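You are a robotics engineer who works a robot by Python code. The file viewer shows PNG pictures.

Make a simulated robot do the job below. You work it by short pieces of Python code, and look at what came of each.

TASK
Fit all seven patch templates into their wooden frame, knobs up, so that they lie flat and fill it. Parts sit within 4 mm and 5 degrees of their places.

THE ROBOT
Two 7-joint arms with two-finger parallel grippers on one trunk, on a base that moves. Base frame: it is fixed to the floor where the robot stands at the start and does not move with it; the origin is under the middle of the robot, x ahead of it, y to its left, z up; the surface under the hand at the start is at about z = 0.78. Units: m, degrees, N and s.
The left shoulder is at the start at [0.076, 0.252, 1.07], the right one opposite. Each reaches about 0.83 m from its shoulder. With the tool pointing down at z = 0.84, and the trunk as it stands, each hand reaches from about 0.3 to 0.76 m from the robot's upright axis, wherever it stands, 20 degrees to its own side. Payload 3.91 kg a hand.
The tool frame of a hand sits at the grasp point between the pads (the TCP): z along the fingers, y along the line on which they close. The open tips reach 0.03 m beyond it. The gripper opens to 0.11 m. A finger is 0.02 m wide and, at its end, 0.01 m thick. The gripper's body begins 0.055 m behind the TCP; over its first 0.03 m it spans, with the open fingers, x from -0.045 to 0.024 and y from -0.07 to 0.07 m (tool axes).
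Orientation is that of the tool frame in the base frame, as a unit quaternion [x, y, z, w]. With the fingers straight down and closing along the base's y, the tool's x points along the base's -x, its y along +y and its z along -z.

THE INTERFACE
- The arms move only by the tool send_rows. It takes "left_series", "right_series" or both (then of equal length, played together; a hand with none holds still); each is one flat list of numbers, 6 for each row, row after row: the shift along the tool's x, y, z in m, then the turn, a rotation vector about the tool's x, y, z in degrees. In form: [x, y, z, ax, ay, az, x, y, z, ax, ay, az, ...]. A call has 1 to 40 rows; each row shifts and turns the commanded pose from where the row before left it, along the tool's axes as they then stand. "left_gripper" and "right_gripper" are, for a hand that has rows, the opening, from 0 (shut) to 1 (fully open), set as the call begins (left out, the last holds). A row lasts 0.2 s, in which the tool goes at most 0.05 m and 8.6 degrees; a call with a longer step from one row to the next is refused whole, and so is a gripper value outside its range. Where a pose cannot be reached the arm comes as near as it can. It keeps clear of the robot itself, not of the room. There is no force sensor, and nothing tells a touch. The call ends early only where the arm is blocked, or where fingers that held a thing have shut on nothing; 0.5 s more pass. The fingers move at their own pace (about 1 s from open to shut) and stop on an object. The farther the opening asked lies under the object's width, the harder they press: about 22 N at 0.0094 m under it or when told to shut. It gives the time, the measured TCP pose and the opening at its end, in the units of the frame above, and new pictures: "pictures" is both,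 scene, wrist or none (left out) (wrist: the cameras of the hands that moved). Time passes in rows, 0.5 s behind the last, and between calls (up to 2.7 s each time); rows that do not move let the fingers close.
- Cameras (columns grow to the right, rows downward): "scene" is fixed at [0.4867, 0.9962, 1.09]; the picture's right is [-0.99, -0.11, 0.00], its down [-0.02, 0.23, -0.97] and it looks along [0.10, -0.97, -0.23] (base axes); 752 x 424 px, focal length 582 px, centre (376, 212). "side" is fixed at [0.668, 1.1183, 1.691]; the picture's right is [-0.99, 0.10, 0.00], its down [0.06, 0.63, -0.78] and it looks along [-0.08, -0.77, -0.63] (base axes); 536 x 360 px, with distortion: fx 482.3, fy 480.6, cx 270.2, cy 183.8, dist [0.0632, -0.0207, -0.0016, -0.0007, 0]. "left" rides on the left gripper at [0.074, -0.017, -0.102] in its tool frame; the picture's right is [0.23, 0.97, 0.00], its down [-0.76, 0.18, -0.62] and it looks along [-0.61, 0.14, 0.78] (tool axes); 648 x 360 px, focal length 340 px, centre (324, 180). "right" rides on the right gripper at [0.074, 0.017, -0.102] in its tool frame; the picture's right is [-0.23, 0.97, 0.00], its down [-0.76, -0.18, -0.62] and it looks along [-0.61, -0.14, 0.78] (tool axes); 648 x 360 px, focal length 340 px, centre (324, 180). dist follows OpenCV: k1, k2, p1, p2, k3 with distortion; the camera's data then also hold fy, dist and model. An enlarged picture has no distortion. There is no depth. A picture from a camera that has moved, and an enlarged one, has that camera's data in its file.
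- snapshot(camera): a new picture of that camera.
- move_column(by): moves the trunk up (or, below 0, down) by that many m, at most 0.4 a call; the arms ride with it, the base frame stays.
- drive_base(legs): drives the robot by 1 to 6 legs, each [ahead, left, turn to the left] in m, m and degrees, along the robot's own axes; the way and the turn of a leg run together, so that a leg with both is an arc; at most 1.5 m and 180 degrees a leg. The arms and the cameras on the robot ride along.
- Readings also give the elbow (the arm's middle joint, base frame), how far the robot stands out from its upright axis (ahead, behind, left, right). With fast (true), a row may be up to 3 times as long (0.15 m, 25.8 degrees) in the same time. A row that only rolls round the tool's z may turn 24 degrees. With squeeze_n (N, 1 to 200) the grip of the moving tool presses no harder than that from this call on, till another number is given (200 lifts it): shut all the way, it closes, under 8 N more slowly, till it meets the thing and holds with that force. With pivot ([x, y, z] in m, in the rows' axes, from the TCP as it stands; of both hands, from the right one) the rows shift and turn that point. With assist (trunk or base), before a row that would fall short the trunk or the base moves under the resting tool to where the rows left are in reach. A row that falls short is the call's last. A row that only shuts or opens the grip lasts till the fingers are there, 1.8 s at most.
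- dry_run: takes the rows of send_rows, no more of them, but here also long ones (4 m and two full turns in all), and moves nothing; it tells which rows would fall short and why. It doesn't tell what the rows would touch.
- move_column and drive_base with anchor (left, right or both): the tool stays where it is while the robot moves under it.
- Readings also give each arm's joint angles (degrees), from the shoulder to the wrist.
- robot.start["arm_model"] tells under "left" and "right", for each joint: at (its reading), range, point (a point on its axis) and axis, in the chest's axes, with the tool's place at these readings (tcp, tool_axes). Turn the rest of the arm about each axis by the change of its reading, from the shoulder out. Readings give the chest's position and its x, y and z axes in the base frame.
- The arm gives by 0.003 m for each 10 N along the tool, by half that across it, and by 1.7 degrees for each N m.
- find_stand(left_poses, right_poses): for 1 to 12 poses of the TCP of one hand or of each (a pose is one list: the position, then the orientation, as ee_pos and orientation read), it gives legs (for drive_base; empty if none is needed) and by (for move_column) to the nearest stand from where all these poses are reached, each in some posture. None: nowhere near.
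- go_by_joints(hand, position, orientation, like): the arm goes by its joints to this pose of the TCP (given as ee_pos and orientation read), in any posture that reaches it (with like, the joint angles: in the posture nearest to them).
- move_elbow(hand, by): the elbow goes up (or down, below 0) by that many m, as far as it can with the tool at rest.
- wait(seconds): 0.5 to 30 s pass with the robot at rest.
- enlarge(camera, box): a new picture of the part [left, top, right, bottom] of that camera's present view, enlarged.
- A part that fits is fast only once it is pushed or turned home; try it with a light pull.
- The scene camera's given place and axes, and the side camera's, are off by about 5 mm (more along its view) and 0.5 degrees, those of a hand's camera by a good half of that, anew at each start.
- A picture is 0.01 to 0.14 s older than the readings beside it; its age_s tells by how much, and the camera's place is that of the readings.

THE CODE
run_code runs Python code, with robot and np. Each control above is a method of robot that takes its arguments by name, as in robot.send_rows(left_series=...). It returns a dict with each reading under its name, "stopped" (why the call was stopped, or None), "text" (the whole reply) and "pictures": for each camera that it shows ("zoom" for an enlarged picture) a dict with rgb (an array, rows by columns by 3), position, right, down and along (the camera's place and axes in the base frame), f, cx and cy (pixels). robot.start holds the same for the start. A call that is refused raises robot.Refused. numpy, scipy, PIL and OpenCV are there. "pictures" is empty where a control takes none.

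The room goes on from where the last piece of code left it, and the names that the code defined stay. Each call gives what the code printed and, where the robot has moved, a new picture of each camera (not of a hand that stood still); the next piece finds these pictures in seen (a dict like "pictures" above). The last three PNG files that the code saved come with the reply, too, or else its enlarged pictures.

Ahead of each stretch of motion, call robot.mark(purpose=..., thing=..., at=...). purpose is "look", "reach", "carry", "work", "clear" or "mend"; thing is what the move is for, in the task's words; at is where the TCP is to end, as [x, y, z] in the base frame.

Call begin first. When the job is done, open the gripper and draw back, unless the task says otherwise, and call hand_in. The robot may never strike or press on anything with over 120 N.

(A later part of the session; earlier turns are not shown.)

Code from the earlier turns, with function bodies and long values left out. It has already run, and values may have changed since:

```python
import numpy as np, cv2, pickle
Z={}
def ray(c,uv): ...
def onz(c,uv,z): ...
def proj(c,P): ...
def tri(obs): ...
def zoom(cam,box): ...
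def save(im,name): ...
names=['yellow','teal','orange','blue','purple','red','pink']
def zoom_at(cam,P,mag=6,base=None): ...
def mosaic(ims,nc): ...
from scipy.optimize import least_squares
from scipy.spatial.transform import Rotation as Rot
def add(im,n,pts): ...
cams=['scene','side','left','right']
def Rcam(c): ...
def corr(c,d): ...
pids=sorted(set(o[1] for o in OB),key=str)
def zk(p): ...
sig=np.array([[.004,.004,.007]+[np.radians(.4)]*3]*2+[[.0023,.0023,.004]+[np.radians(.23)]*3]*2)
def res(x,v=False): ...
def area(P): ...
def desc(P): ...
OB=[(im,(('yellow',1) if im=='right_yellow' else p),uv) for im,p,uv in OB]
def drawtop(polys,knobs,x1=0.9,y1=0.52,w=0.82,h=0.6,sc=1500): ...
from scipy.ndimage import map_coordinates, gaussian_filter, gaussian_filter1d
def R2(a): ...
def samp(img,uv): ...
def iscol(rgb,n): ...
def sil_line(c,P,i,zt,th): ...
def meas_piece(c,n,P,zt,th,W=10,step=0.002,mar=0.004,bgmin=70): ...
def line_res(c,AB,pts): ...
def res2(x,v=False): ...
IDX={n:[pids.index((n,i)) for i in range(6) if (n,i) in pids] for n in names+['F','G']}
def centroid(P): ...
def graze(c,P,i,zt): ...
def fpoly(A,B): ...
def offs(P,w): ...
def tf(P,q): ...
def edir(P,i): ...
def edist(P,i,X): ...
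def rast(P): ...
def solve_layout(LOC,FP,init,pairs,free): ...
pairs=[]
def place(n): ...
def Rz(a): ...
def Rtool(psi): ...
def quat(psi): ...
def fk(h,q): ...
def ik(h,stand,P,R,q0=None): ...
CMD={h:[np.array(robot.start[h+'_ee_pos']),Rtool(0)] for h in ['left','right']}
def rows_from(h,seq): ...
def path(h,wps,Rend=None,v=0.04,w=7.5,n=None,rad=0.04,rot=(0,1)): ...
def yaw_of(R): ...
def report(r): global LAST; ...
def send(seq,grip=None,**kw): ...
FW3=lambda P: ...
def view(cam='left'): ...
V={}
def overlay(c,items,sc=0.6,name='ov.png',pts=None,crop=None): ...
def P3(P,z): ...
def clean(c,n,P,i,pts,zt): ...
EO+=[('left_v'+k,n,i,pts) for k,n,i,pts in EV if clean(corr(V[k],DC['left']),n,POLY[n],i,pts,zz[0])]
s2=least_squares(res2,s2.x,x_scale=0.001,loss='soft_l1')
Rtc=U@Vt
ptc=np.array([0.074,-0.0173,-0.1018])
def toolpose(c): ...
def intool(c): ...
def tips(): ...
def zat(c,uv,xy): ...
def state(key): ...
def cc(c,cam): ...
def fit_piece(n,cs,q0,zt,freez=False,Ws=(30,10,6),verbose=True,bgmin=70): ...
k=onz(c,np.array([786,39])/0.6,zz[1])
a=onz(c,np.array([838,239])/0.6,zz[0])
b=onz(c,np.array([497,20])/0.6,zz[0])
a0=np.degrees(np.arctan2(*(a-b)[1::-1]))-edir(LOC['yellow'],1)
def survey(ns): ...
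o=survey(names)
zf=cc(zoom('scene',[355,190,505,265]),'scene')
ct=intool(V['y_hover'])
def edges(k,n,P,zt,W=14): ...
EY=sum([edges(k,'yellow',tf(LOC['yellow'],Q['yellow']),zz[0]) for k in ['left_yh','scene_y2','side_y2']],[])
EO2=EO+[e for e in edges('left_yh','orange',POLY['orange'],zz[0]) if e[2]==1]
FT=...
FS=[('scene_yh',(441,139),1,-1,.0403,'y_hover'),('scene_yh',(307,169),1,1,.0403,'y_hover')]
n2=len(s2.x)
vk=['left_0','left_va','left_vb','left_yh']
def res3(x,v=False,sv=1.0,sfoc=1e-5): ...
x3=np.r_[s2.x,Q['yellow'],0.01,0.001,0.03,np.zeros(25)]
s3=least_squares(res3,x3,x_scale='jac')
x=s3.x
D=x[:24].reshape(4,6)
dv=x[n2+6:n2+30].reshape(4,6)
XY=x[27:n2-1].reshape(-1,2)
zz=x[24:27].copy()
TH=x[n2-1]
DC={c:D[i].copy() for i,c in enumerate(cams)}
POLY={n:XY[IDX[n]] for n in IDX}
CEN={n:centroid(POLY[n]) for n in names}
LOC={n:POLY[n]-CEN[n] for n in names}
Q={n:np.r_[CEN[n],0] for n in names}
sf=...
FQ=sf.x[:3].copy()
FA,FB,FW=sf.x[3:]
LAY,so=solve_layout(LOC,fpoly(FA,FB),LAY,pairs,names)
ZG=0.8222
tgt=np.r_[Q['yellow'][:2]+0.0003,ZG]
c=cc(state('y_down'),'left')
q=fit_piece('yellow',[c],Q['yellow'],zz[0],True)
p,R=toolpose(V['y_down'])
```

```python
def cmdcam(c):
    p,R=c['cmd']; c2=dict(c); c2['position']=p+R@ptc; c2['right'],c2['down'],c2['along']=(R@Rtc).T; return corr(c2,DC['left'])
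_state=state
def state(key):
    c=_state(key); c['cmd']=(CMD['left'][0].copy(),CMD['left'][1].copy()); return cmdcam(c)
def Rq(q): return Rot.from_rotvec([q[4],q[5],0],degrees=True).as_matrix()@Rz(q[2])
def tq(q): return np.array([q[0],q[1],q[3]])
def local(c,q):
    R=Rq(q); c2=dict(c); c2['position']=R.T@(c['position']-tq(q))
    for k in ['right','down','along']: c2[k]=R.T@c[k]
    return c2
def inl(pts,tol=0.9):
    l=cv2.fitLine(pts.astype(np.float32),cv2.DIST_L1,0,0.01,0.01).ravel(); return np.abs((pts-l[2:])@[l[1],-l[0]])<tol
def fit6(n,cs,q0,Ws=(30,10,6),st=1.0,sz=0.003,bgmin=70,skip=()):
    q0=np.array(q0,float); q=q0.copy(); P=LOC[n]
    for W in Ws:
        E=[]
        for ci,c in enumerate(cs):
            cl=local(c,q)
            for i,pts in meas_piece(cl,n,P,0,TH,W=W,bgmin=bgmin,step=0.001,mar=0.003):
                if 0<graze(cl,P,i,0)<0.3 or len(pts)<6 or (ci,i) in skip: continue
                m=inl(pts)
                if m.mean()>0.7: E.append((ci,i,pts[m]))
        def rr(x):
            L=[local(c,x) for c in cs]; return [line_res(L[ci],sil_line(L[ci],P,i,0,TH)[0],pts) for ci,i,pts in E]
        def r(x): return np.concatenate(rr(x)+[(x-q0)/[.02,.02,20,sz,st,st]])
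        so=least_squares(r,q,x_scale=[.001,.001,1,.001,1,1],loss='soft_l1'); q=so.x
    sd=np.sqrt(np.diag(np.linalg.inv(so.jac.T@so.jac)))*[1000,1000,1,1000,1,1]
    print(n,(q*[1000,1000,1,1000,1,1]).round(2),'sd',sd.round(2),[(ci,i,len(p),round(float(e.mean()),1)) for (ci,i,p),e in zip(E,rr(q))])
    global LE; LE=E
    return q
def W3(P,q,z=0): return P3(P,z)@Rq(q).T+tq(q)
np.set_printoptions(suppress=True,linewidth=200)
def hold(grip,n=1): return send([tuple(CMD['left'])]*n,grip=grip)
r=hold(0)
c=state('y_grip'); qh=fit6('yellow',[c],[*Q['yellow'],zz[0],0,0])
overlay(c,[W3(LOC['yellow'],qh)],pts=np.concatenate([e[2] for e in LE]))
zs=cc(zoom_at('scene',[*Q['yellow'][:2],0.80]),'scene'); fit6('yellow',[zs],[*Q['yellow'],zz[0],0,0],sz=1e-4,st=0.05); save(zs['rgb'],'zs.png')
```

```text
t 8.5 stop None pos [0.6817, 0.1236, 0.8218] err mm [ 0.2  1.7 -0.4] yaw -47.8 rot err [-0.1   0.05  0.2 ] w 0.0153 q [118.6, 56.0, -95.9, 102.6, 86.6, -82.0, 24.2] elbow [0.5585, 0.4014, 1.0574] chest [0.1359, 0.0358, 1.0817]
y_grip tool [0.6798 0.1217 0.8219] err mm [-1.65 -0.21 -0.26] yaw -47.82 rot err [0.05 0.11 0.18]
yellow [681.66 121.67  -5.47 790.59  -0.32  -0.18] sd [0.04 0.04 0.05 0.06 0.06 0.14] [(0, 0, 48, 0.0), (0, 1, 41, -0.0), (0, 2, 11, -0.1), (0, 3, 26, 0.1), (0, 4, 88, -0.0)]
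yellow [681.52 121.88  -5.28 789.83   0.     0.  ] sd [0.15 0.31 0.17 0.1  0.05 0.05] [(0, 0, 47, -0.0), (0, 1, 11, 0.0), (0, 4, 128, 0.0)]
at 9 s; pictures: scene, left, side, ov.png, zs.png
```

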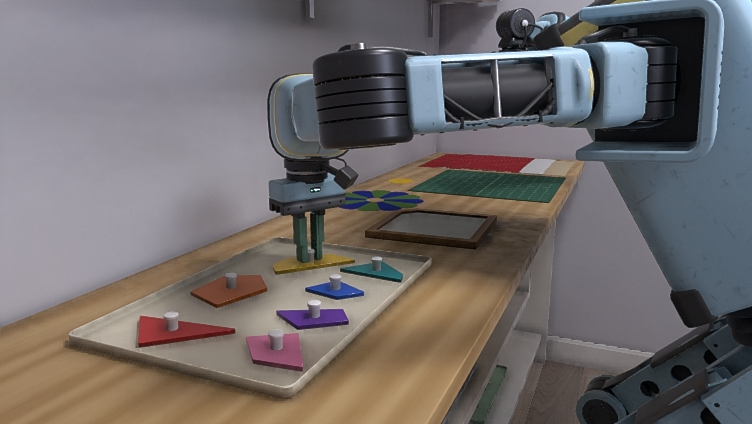

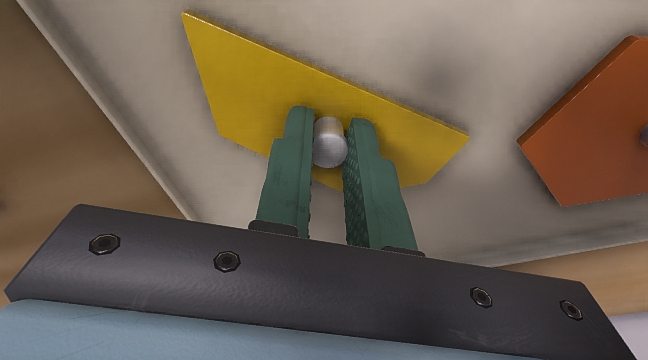

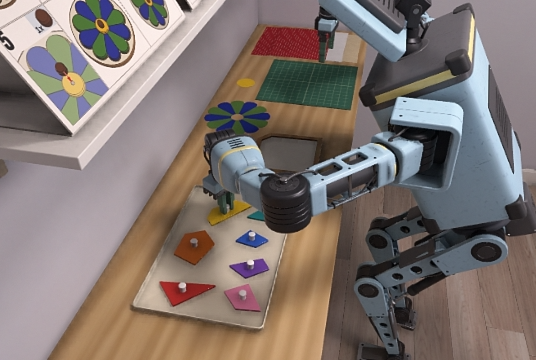

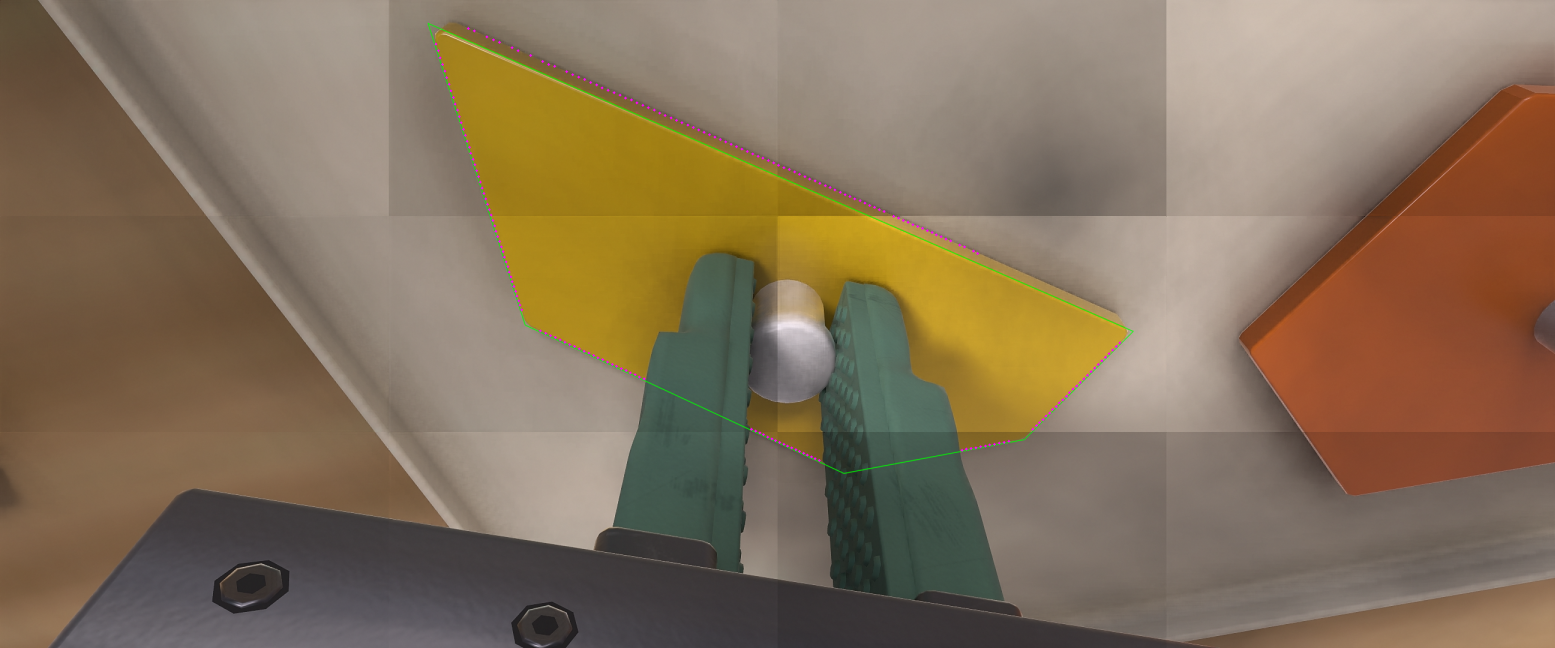

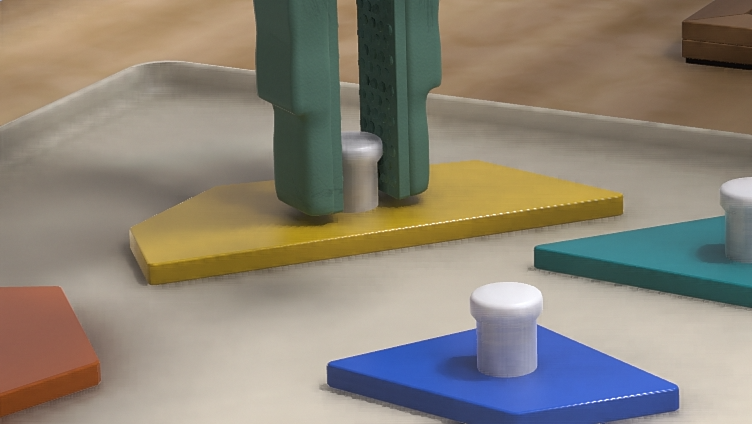

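```python
def tool_for(qh,goal,ztop):
    p,R=CMD['left']; da=goal[2]-qh[2]
    return np.r_[goal[:2],ztop]+Rz(da)@(p-tq(qh)),Rz(da)@R
def carry(n,qh,zc=0.875,via=[]):
    p,R=tool_for(qh,place(n),0.8045); p0=CMD['left'][0]
    seq=path('left',[[*p0[:2],zc]]+via+[[*p[:2],zc],p],R,v=0.04,rad=0.035,rot=(0.07,0.92))
    d=robot.dry_run(left_series=rows_from('left',seq)); print(len(seq),d['text'])
    assert d['text'].startswith('every row is in reach')
    robot.mark(purpose='carry',thing=n+' patch template',at=[float(p[0]),float(p[1]),0.826])
    return send(seq)
r=carry('yellow',qh)
c=state('y_over'); qh=fit6('yellow',[c],[*place('yellow'),0.8045,0,0])
FP=fpoly(FA,FB); qf=np.r_[FQ,zz[2],0,0]
overlay(c,[W3(LOC['yellow'],qh),W3(FP,qf),W3(offs(FP,FW),qf)],pts=np.concatenate([e[2] for e in LE]))
save(zoom('scene',[370,180,495,250])['rgb'],'zs.png')
```

```text
14 every row is in reach
t 12.1 stop None pos [0.4952, -0.1971, 0.8372] err mm [ 0.1 -0.6  1.1] yaw -87.25 rot err [-0.09  0.24  0.5 ] w 0.0153 q [119.0, 3.0, -94.2, 84.5, 88.0, -85.2, 19.4] elbow [0.5586, 0.1032, 1.0527] chest [0.1359, 0.0358, 1.0816]
y_over tool [ 0.4943 -0.1984  0.8367] err mm [-0.74 -1.84  0.6 ] yaw -87.22 rot err [-0.1   0.37  0.52]
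yellow [ 495.2  -199.05  -45.09  802.76    1.81   -0.68] sd [0.07 0.03 0.06 0.08 0.11 0.14] [(0, 0, 26, -1.2), (0, 1, 40, 0.1), (0, 2, 10, 1.3), (0, 3, 25, -0.6), (0, 4, 100, 0.1)]
at 12 s; pictures: scene, left, side, ov.png, zs.png
```

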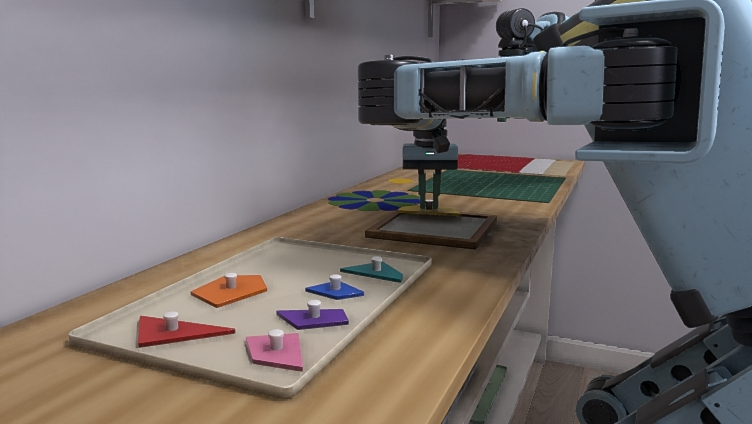

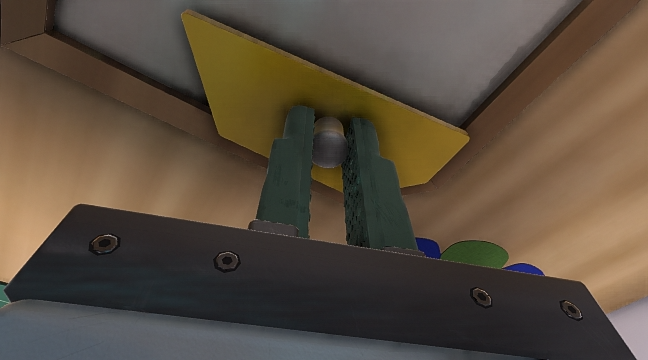

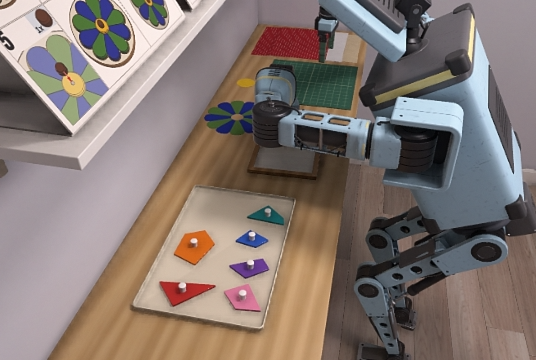

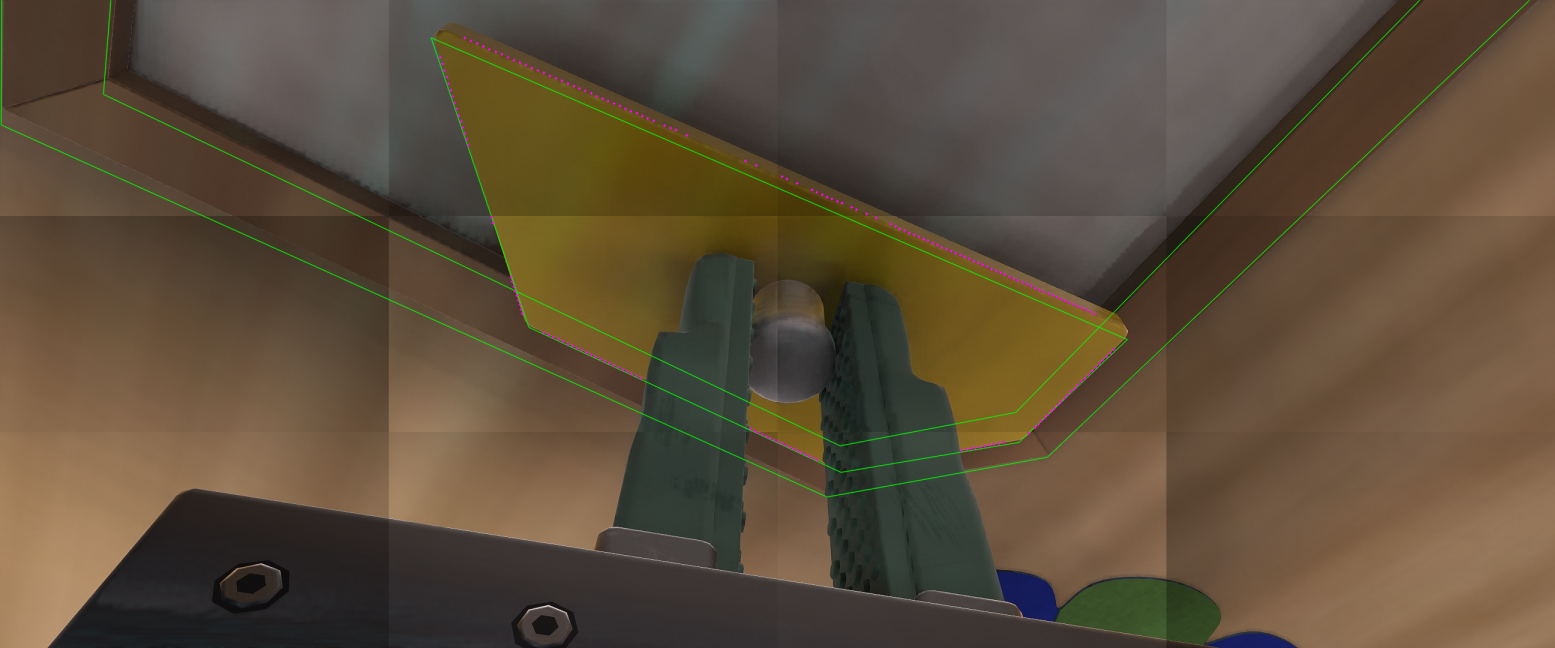

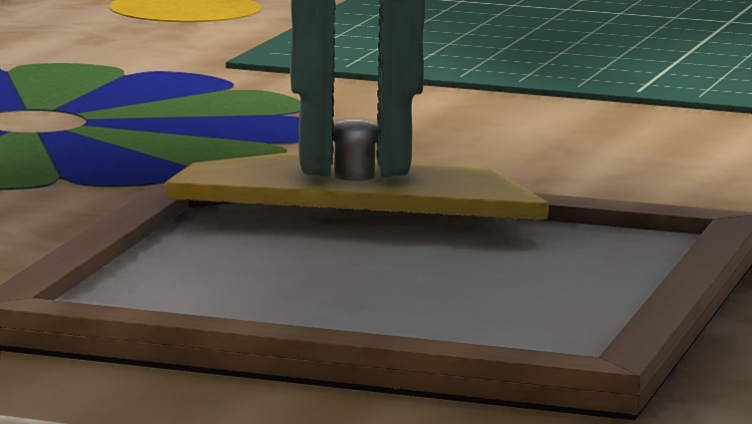

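```python
def finger_mask(c):
    ct=intool(c); m=np.zeros(c['rgb'].shape[:2],np.uint8); w=c['width']/2
    def box(xs,ys,zs):
        P=np.array([[x,y,z] for x in xs for y in ys for z in zs]); cv2.fillConvexPoly(m,cv2.convexHull(proj(ct,P).astype(np.int32)),1)
    for s_ in (1,-1):
        box((-.011,.011),(s_*(w-.001),s_*(w+.0125)),(.031,0)); box((-.011,.011),(s_*(w-.001),s_*(w+.018)),(.004,-.05)); box((-.014,.014),(s_*(w),s_*(w+.02)),(-.043,-.06))
    cv2.fillPoly(m,[(np.array([[0,540],[25,500],[100,438],[230,455],[250,485],[1555,640],[1555,650],[0,650]])/0.6).astype(np.int32)],1)
    return m
def prism_mask(m,c,P,q,z0=0,z1=None,grow=0.0015):
    z1=-TH if z1 is None else z1; PP=offs(P,grow)
    X=np.r_[W3(PP,q,z0),W3(PP,q,z1)]
    if ((X-c['position'])@c['along']).min()>0.01: cv2.fillConvexPoly(m,cv2.convexHull(proj(c,X).astype(np.int32)),1)
    return m
KP=0.0088*np.array([[np.cos(a),np.sin(a)] for a in np.linspace(0,2*np.pi,16,endpoint=False)])
def find_line(c,AB,mask,W,slope=3,mar=0.003):
    if 'lg' not in c: c['lg']=np.log(c['rgb'].astype(np.float32)+12)
    h,w=mask.shape; L=np.linalg.norm(AB[1]-AB[0]); t=np.arange(mar,L-mar,0.0005)/L
    X=AB[0]+t[:,None]*(AB[1]-AB[0]); X=X[(X-c['position'])@c['along']>0.02]
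    uv=proj(c,X); uv=uv[(uv[:,0]>W+4)&(uv[:,0]<w-W-4)&(uv[:,1]>W+4)&(uv[:,1]<h-W-4)]
    uv=uv[mask[uv[:,1].astype(int),uv[:,0].astype(int)]==0]
    if len(uv)<14: return None
    d=uv[-1]-uv[0]; Lp=np.linalg.norm(d); d/=Lp; m=np.array([d[1],-d[0]]); u=((uv-uv.mean(0))@d)/(Lp/2)
    ss=np.arange(-W-3,W+3.01,0.25); best=None
    for sl in np.arange(-slope,slope+.01,0.25)*min(1,Lp/300):
        pr=samp(c['lg'],uv[:,None]+(ss[None,:]+sl*u[:,None])[...,None]*m)
        g=gaussian_filter1d(pr,3,axis=1,order=1)*4
        g=np.mean([np.linalg.norm(x.mean(0),axis=1) for x in np.array_split(g,max(1,len(uv)//30))],0)
        gg=g*np.exp(-0.5*(ss/W)**2)*(np.abs(ss)<=W); j=gg.argmax()
        if best is None or gg[j]>best[0]: best=(gg[j],g[j],ss[j],sl)
    if abs(best[2])>=W-0.1 or best[1]<0.012: return None
    pts=uv+(best[2]+best[3]*u)[:,None]*m
    return pts[::6],best[1]
def fit_lines(c,linefun,q0,mask,Ws=(12,5,3),prior=(.02,.02,20,.003,1,1),name=''):
    q0=np.array(q0,float); q=q0.copy()
    for W in Ws:
        Ls=linefun(q); E=[]
        for k,AB in Ls.items():
            f=find_line(c,AB,mask,W,slope=max(1.5,W/2))
            if f: E.append((k,f[0],f[1]))
        def rr(x): Ls=linefun(x); return [line_res3(c,Ls[k],p) for k,p,g in E]
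        so=least_squares(lambda x:np.concatenate(rr(x)+[(x-q0)/prior]),q,x_scale='jac',loss='soft_l1',f_scale=0.7); q=so.x
    sd=np.sqrt(np.diag(np.linalg.inv(so.jac.T@so.jac))); U=([1000,1000,1,1000,1,1]+[1000]*9)[:len(q)]
    print(name,(q*U).round(2),'sd',(sd*U).round(2),[(k,len(p),round(float(g),2),round(float(e.mean()),1)) for (k,p,g),e in zip(E,rr(q))])
    global LP; LP=np.concatenate([e[1] for e in E])
    return q
def line_res3(c,AB,pts):
    n=np.cross(AB[0]-c['position'],AB[1]-c['position']); a,b,g=n@c['right'],n@c['down'],n@c['along']
    return ((pts[:,0]-c['cx'])*a+(pts[:,1]-c['cy'])*b+c['f']*g)/np.hypot(a,b)
def piece_lines(c,n,only=None):
    def f(q):
        cl=local(c,q); return {i:sil_line(cl,LOC[n],i,0,TH)[0]@Rq(q).T+tq(q) for i in range(len(LOC[n])) if only is None or i in only}
    return f
FD=0.0055
def frame_lines(c,q_,free=False):
    cl=local(c,q_); far=[graze(cl,fpoly(FA,FB),i,0)<-0.1 for i in range(5)]
    def f(q):
        A,B,w,d=q[6:10] if free else (FA,FB,FW,FD)
        P=fpoly(A,B); I=W3(P,q); O=W3(offs(P,w),q); Fl=W3(P,q,-d); out={}
        for i in range(5):
            j=[i,(i+1)%5]; out[f'i{i}']=I[j]
            if far[i]: out[f'o{i}']=O[j]; out[f'f{i}']=Fl[j]
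        return out
    return f
def bright(c,g=0.55): c2=dict(c); c2['rgb']=(255*(c['rgb']/255.)**g).astype(np.uint8); return c2
def same_grip(q,k0,k1):
    p0,Ra=V[k0]['cmd']; p1,Rb=V[k1]['cmd']; M=Rb@Ra.T; t=p1+M@(tq(q)-p0); R=M@Rq(q)
    a=np.degrees(np.arctan2(R[1,0]-R[0,1],R[0,0]+R[1,1])); rv=Rot.from_matrix(R@Rz(-a)).as_rotvec(degrees=True)
    return np.array([t[0],t[1],a,t[2],rv[0],rv[1]])
c0=cmdcam(V['y_grip']); qg=fit_lines(c0,piece_lines(c0,'yellow'),[0.68166,0.12167,-5.47,0.7906,0,0],finger_mask(c0),Ws=(5,3),name='grip')
qh0=same_grip(qg,'y_grip','y_over'); print(qh0)
qh=fit_lines(c,piece_lines(c,'yellow'),qh0,finger_mask(c),Ws=(5,3),name='held'); lp=LP
# frame start from its visible corners
cp=[(FP[0],(108,79)),(offs(FP,FW)[0],(7,109)),(offs(FP,FW)[2],(1049,450)),(offs(FP,FW)[2]+[0,0.1],None)]
so=least_squares(lambda x:np.r_[np.concatenate([proj(c,W3(P[None],np.r_[x,qf[3:]]))[0]-np.array(uv)/0.6 for P,uv in cp[:3]])],qf[:3]); print(so.x,so.fun)
mk=prism_mask(finger_mask(c),c,LOC['yellow'],qh)
qf1=fit_lines(c,frame_lines(c,qf),np.r_[so.x,qf[3:]],mk,name='frame')
overlay(bright(c),[W3(LOC['yellow'],qh)],pts=np.r_[lp,LP],sc=0.75)
```

```text
grip [681.73 121.75  -5.56 790.64  -0.29   0.13] sd [0.07 0.08 0.09 0.11 0.1  0.27] [(0, 16, 0.31, -0.0), (1, 11, 0.25, 0.0), (3, 9, 0.27, -0.0), (4, 43, 0.14, 0.0)]
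[  0.49519089  -0.19679262 -45.30161825   0.80454662  -0.13695122   0.28699427]
held [ 495.14 -196.71  -45.26  804.71   -0.45    0.2 ] sd [0.1  0.04 0.09 0.11 0.19 0.23] [(0, 16, 0.35, -0.0), (1, 11, 0.4, 0.0), (3, 9, 0.52, -0.0), (4, 43, 0.33, 0.0)]
[  0.48456844  -0.12774334 -16.05991791] [-0.33246449  0.31130905 -5.68502114  0.83163909  8.03494693  6.3085643 ]
frame [ 483.06 -128.16  -15.81  793.38    0.16   -0.69] sd [0.15 0.06 0.05 0.1  0.07 0.09] [('i0', 23, 0.18, -0.1), ('o0', 44, 0.15, 0.3), ('f0', 22, 0.22, -0.8), ('o1', 4, 0.14, 0.2), ('i2', 22, 0.15, -0.5), ('o2', 36, 0.15, 0.2), ('f2', 22, 0.35, 0.0), ('i4', 4, 0.32, -1.7), ('f4', 4, 0.12, 0.6)]
at 12 s; pictures: ov.png
```

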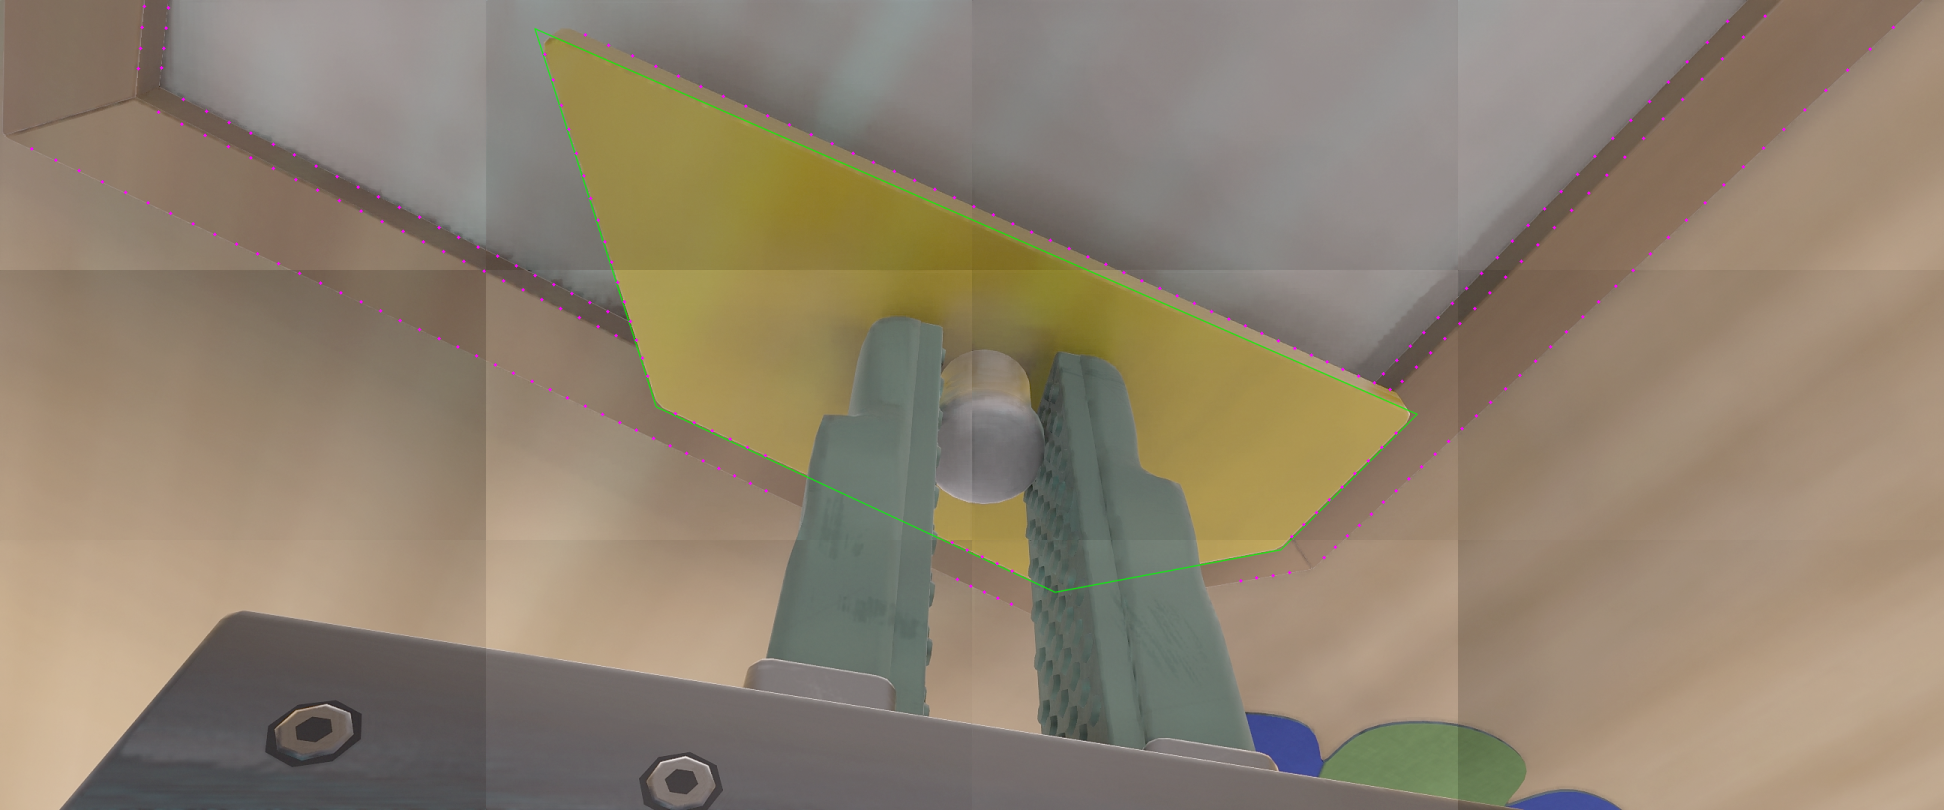

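```python
def rel(q,qf):
    R=Rq(qf).T@Rq(q); t=Rq(qf).T@(tq(q)-tq(qf)); a=np.degrees(np.arctan2(R[1,0]-R[0,1],R[0,0]+R[1,1])); rv=Rot.from_matrix(R@Rz(-a)).as_rotvec(degrees=True)
    return np.array([t[0],t[1],a,t[2],rv[0],rv[1]])
def comp(qf,q):
    R=Rq(qf)@Rq(q); t=Rq(qf)@tq(q)+tq(qf); a=np.degrees(np.arctan2(R[1,0]-R[0,1],R[0,0]+R[1,1])); rv=Rot.from_matrix(R@Rz(-a)).as_rotvec(degrees=True)
    return np.array([t[0],t[1],a,t[2],rv[0],rv[1]])
UU=np.array([1000,1000,1,1000,1,1])
def off(n,q,qf): return ((rel(q,qf)-np.r_[LAY[n],0,0,0])*UU).round(2)
print(off('yellow',qh,qf1))
qf2=fit_lines(c,frame_lines(c,qf,True),np.r_[qf1,FA,FB,FW,FD],mk,Ws=(4,3),prior=(.02,.02,20,.003,1,1,.0001,.0005,.0005,.0005),name='free'); print(off('yellow',qh,qf2))
qf3=fit_lines(c,frame_lines(c,qf,True),np.r_[qf1[:4],0,-0.3,FA,FB,FW,FD],mk,Ws=(5,3),prior=(.02,.02,20,.003,.02,.02,.0001,.0005,.0005,.0005),name='free'); print(off('yellow',qh,qf3))
zs=cc(zoom('scene',[370,180,495,250]),'scene'); Z['scene_yover']=zs
m0=np.zeros(zs['rgb'].shape[:2],np.uint8); m0[:185,285:430]=1
qs=fit_lines(zs,piece_lines(zs,'yellow'),[0.495,-0.198,-45,0.8045,0,0],m0,Ws=(5,3),prior=(.02,.001,2,.003,.3,1),name='scene piece'); lp=LP
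qfs=fit_lines(zs,frame_lines(zs,qf),qf,prism_mask(m0.copy(),zs,LOC['yellow'],qs),Ws=(4,3),prior=(.02,.0003,.3,.003,.03,.1),name='scene frame'); print(off('yellow',qs,qfs))
overlay(bright(zs),[],pts=np.r_[lp,LP],sc=2)
```

```text
[ 0.48 -1.31  0.18 11.37 -0.83  0.69]
free [ 483.27 -128.2   -15.88  793.18    0.15   -0.57  181.2    28.42   15.33    5.45] sd [0.13 0.06 0.05 0.13 0.06 0.08 0.1  0.15 0.03 0.05] [('i0', 23, 0.18, 0.5), ('o0', 44, 0.15, 0.0), ('f0', 22, 0.22, -0.4), ('o1', 4, 0.14, 0.0), ('i2', 22, 0.14, -0.2), ('o2', 37, 0.15, -0.0), ('f2', 22, 0.34, 0.2), ('i4', 4, 0.34, -0.9), ('f4', 4, 0.13, 1.0)]
[ 0.33 -1.3   0.25 11.59 -0.79  0.58]
free [ 483.64 -128.09  -16.03  793.1     0.01   -0.32  181.2    28.37   15.34    5.44] sd [0.06 0.05 0.03 0.1  0.03 0.04 0.1  0.14 0.04 0.05] [('i0', 23, 0.18, 0.9), ('o0', 44, 0.15, -0.2), ('f0', 22, 0.23, -0.1), ('o1', 4, 0.14, 0.0), ('i2', 22, 0.14, -0.5), ('o2', 37, 0.15, 0.3), ('f2', 22, 0.34, 0.0), ('i4', 4, 0.17, -0.6), ('f4', 4, 0.13, 0.6)]
[ 0.11 -1.47  0.39 11.56 -0.59  0.37]
scene piece [ 495.2  -197.31  -42.63  804.91   -0.3    -0.32] sd [0.2  1.48 0.72 0.35 0.14 0.2 ] [(0, 16, 0.09, 0.2), (1, 7, 0.09, -0.5), (2, 12, 0.41, 0.2), (3, 9, 0.7, 0.2), (4, 43, 0.45, 0.1)]
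scene frame [ 482.87 -129.73  -15.55  793.88    0.03    0.01] sd [0.05 0.28 0.05 0.07 0.02 0.02] [('i0', 17, 0.54, 0.1), ('o0', 25, 0.2, 0.1), ('f0', 17, 0.59, -0.4), ('f1', 4, 0.4, -0.3), ('i2', 46, 0.31, 0.4), ('o2', 47, 0.08, -0.1), ('f2', 49, 0.18, -0.3), ('i3', 59, 0.3, -0.0), ('i4', 59, 0.25, -0.0)]
[ 0.05 -0.51  2.54 11.06 -0.22 -0.4 ]
at 12 s; pictures: ov.png
```

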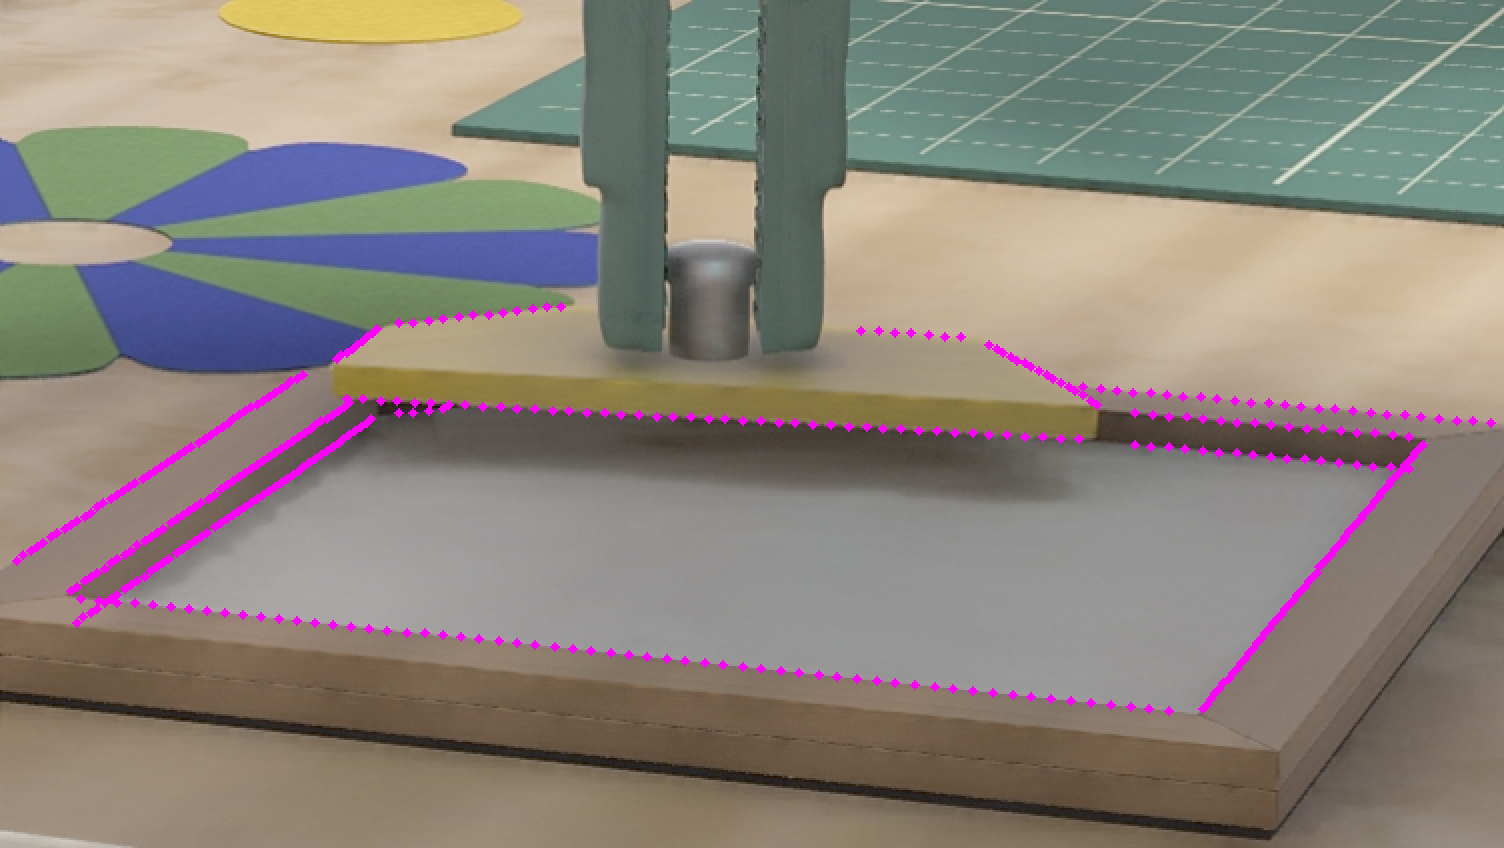

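```python
FW=0.0153
def lower(dx,dy,da,dz,tilt=(0,0),z1=2.5):
    # dx,dy (mm, frame axes), da (deg), dz (mm down)
    p,R=CMD['left']; d=np.r_[R2(FQ[2])@[dx,dy],0]/1000; rv=np.array([tilt[0],tilt[1],da],float)
    Rf=lambda u:Rot.from_rotvec(rv*u,degrees=True).as_matrix()@R
    zs_=[z1*0.3,z1*0.65,z1]+list(z1+(dz-z1)*np.array([0.25,0.55,0.82,1]))
    us=[0.6,1,1,1,1,1,1]
    return send([(p+d*u-[0,0,z/1000],Rf(u)) for u,z in zip(us,zs_)])
r=lower(-0.25,1.35,-0.3,10.8,tilt=(0.25,-0.25))
c=state('y_set')
qh2=fit_lines(c,piece_lines(c,'yellow'),same_grip(qh,'y_over','y_set'),finger_mask(c),Ws=(5,3),name='held'); lp=LP
mk=prism_mask(finger_mask(c),c,LOC['yellow'],qh2)
qf1=fit_lines(c,frame_lines(c,qf),qf2[:6],mk,Ws=(8,4,3),prior=(.02,.02,20,.003,.1,.1),name='frame'); print(off('yellow',qh2,qf1))
overlay(bright(c),[],pts=np.r_[lp,LP],sc=0.75)
save(zoom('scene',[370,180,495,250])['rgb'],'zs.png')
```

```text
t 13.7 stop None pos [0.4959, -0.1946, 0.8261] err mm [0.7 0.5 0.8] yaw -87.73 rot err [0.24 0.1  0.31] w 0.0153 q [118.1, 3.0, -95.0, 84.5, 86.9, -85.0, 19.0] elbow [0.555, 0.1037, 1.0467] chest [0.1359, 0.0359, 1.0816]
y_set tool [ 0.4956 -0.1947  0.8275] err mm [0.41 0.44 2.19] yaw -87.85 rot err [0.2  0.07 0.19]
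held [ 495.36 -195.23  -45.55  793.92   -0.16   -0.09] sd [0.1  0.04 0.09 0.11 0.19 0.22] [(0, 16, 0.26, -0.0), (1, 11, 1.14, 0.1), (3, 9, 1.21, -0.0), (4, 43, 0.21, 0.0)]
frame [ 482.83 -128.85  -16.26  791.74   -0.93   -0.48] sd [0.12 0.05 0.05 0.08 0.06 0.07] [('i0', 30, 0.05, -0.6), ('o0', 42, 0.02, 0.2), ('f0', 25, 0.03, 0.6), ('o1', 3, 0.13, -0.7), ('i2', 22, 0.14, -0.2), ('o2', 37, 0.2, 0.1), ('f2', 22, 0.35, 0.1), ('f4', 5, 0.21, -0.1)]
[0.69 1.05 0.33 1.   0.63 0.59]
at 14 s; pictures: scene, left, side, ov.png, zs.png
```

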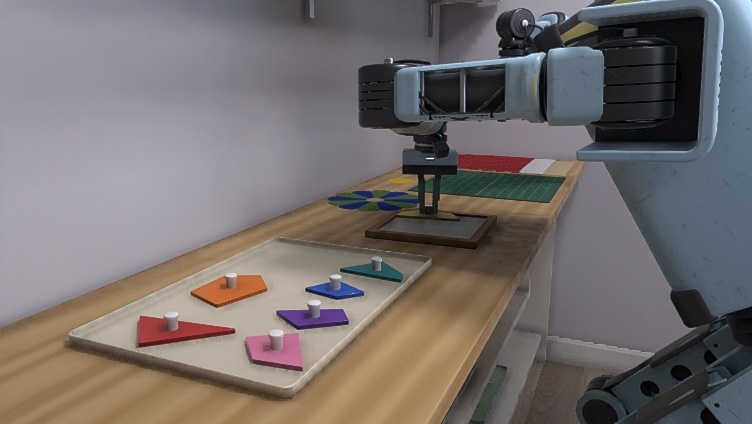

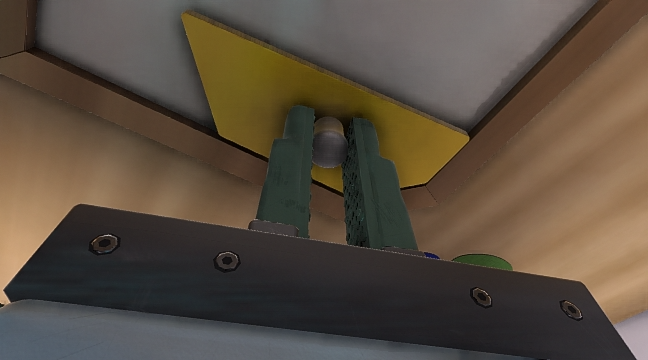

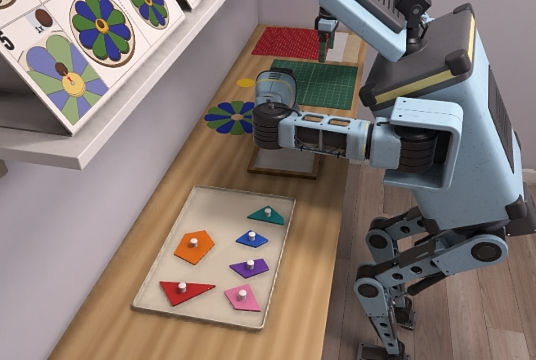

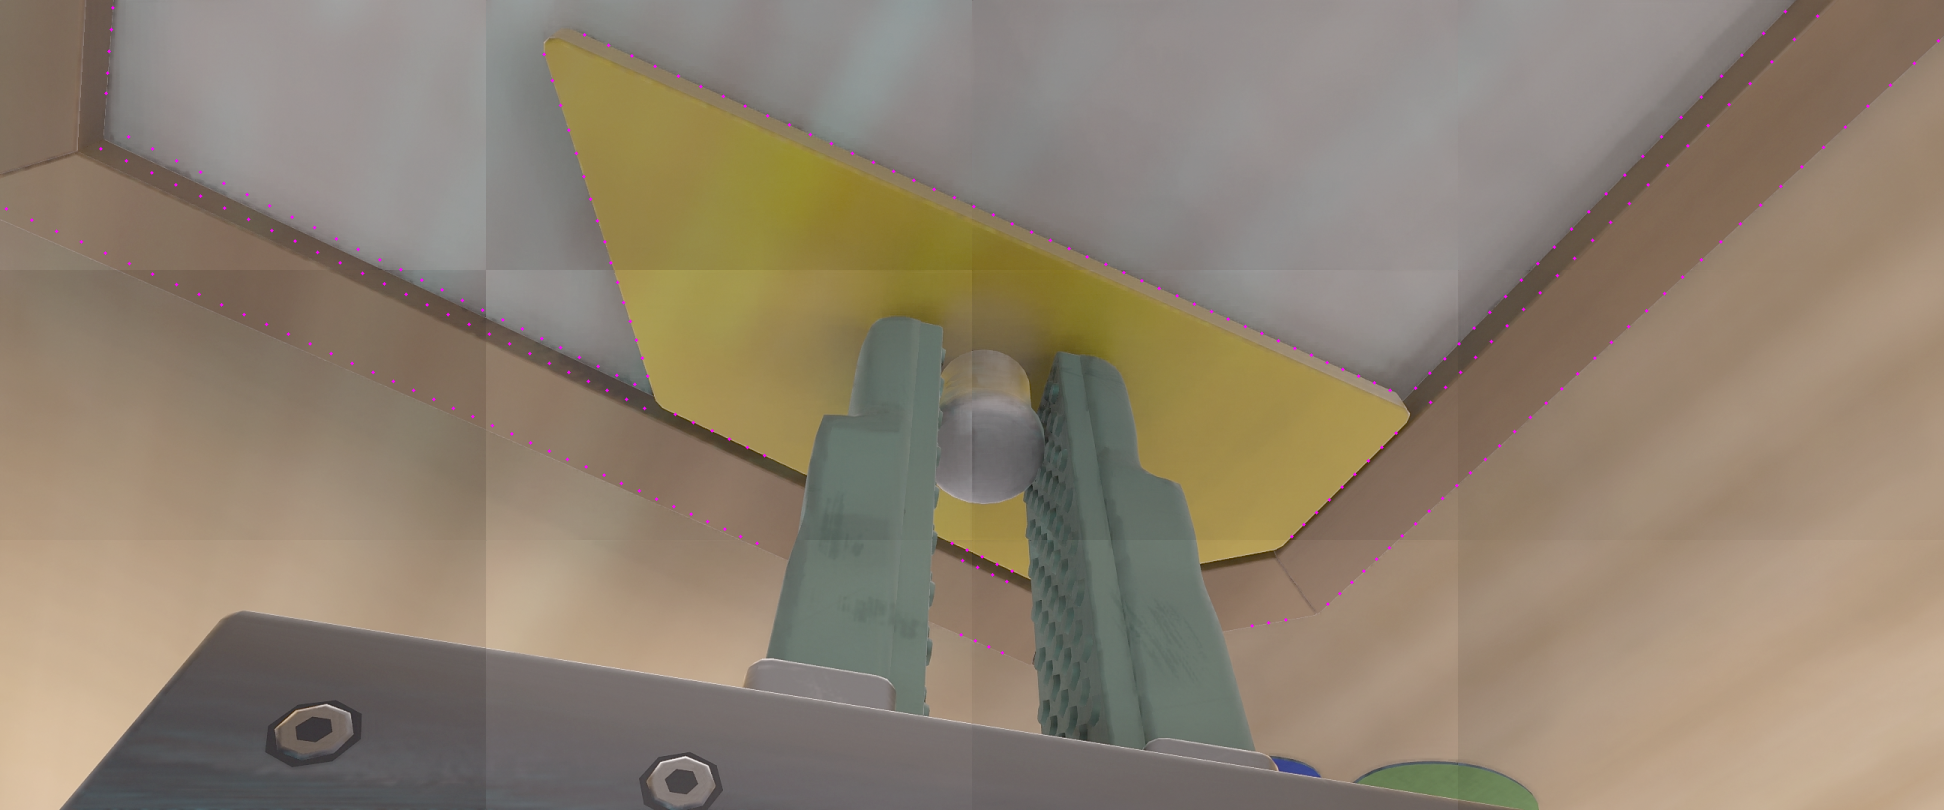

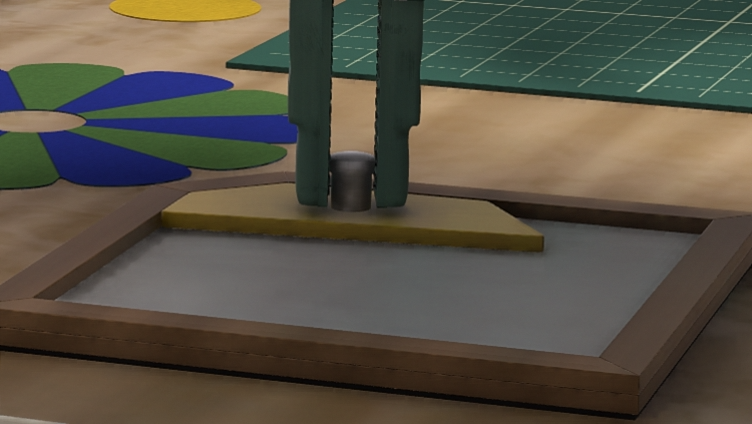

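```python
def gsearch(c,linefun,q0,mask,rxy=0.004,ra=0.9,rz=0.0015):
    if 'lg' not in c: c['lg']=np.log(c['rgb'].astype(np.float32)+12)
    if 'gx' not in c:
        b=cv2.GaussianBlur(c['lg'],(0,0),2.0); c['gx']=cv2.Sobel(b,-1,1,0)/8; c['gy']=cv2.Sobel(b,-1,0,1)/8
    h,w=mask.shape; Xs=[];Ms=[]
    for k,AB in linefun(q0).items():
        L=np.linalg.norm(AB[1]-AB[0]); t=np.arange(0.003,L-0.003,0.003)/L; X=AB[0]+t[:,None]*(AB[1]-AB[0]); X=X[(X-c['position'])@c['along']>0.02]
        uv=proj(c,X); ok=(uv[:,0]>40)&(uv[:,0]<w-40)&(uv[:,1]>40)&(uv[:,1]<h-40); X=X[ok]; uv=uv[ok]
        ok=mask[uv[:,1].astype(int),uv[:,0].astype(int)]==0; X=X[ok]; uv=uv[ok]
        if len(X)<2: continue
        d=uv[-1]-uv[0]; d/=np.linalg.norm(d); Xs.append(X); Ms.append(np.sqrt(np.linalg.norm(c['gx']*d[1]-c['gy']*d[0],axis=2).clip(0,0.15)))
    g=np.arange(-rxy,rxy+1e-9,0.00025); T=np.stack(np.meshgrid(g,g,np.arange(-rz,rz+1e-9,0.0005)),-1).reshape(-1,3); best=(-1,)
    piv=np.concatenate(Xs).mean(0)
    for a in np.arange(-ra,ra+1e-9,0.3):
        sc=0
        for X,M in zip(Xs,Ms):
            uv=proj(c,((X-piv)@Rz(a).T+piv)[None]+T[:,None]); sc=sc+M[np.rint(uv[...,1]).astype(int).clip(0,h-1),np.rint(uv[...,0]).astype(int).clip(0,w-1)].sum(1)
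        j=sc.argmax()
        if sc[j]>best[0]: best=(sc[j],a,T[j])
    q=np.array(q0,float); t=Rz(best[1])@(tq(q)-piv)+piv+best[2]; q[[0,1,3]]=t; q[2]+=best[1]
    return q
def tool_err(c):
    p,R=toolpose(V[c] if isinstance(c,str) else c); cv=V[c]
    e1=Rot.from_matrix(R@cv['cmd'][1].T).as_rotvec(degrees=True); e2=Rot.from_matrix(Rot.from_quat(cv['quat']).as_matrix()@cv['cmd'][1].T).as_rotvec(degrees=True)
    return ((p+cv['tcp'])/2-cv['cmd'][0]),(e1+e2)/2
def frame_prior(key):
    dp,dr=tool_err(key); p=V[key]['cmd'][0]; M=Rot.from_rotvec(-dr,degrees=True).as_matrix(); t=M@(tq(qf)-p-dp)+p
    return np.array([t[0],t[1],qf[2]-dr[2],t[2],-dr[0],-dr[1]])
for key,q_ in [('y_over',qh),('y_set',qh2)]:
    c=cmdcam(V[key]); mk=prism_mask(finger_mask(c),c,LOC['yellow'],q_,grow=0.003); q0=frame_prior(key); print('prior',(q0*UU).round(2))
    q1=gsearch(c,frame_lines(c,qf),q0,mk); print((q1*UU).round(2))
    qf1=fit_lines(c,frame_lines(c,qf),q1,mk,Ws=(5,3),prior=(.02,.02,20,.003,.05,.05),name='frame'); print(off('yellow',q_,qf1))
overlay(bright(c),[],pts=np.r_[lp,LP],sc=0.75)
```

```text
prior [ 483.85 -128.34  -16.1   792.8     0.09   -0.3 ]
[ 483.85 -128.59  -16.1   792.8     0.09   -0.3 ]
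frame [ 483.42 -128.29  -15.9   793.06    0.11   -0.53] sd [0.11 0.06 0.04 0.07 0.04 0.07] [('i0', 22, 0.18, 0.5), ('o0', 44, 0.15, 0.1), ('f0', 21, 0.22, -0.5), ('o1', 4, 0.14, 0.2), ('i2', 22, 0.15, -0.4), ('o2', 37, 0.15, 0.1), ('f2', 22, 0.35, 0.1), ('i4', 4, 0.34, 0.7), ('f4', 4, 0.09, -1.2)]
[ 0.17 -1.25  0.27 11.68 -0.74  0.54]
prior [ 482.48 -130.29  -15.84  791.83   -0.22   -0.08]
[ 482.73 -130.04  -15.84  792.33   -0.22   -0.08]
frame [ 482.44 -129.67  -15.74  792.66   -0.22   -0.25] sd [0.11 0.08 0.04 0.09 0.04 0.06] [('i0', 25, 0.16, 0.6), ('o0', 43, 0.15, 0.0), ('f0', 24, 0.37, -0.4), ('o1', 3, 0.13, 0.4), ('i2', 21, 0.14, -0.5), ('o2', 36, 0.2, 0.1), ('f2', 21, 0.36, 0.2), ('i4', 6, 0.32, -2.1), ('f4', 6, 0.22, 1.7)]
[ 0.27  1.69 -0.19  0.96  0.01  0.17]
at 14 s; pictures: ov.png
```

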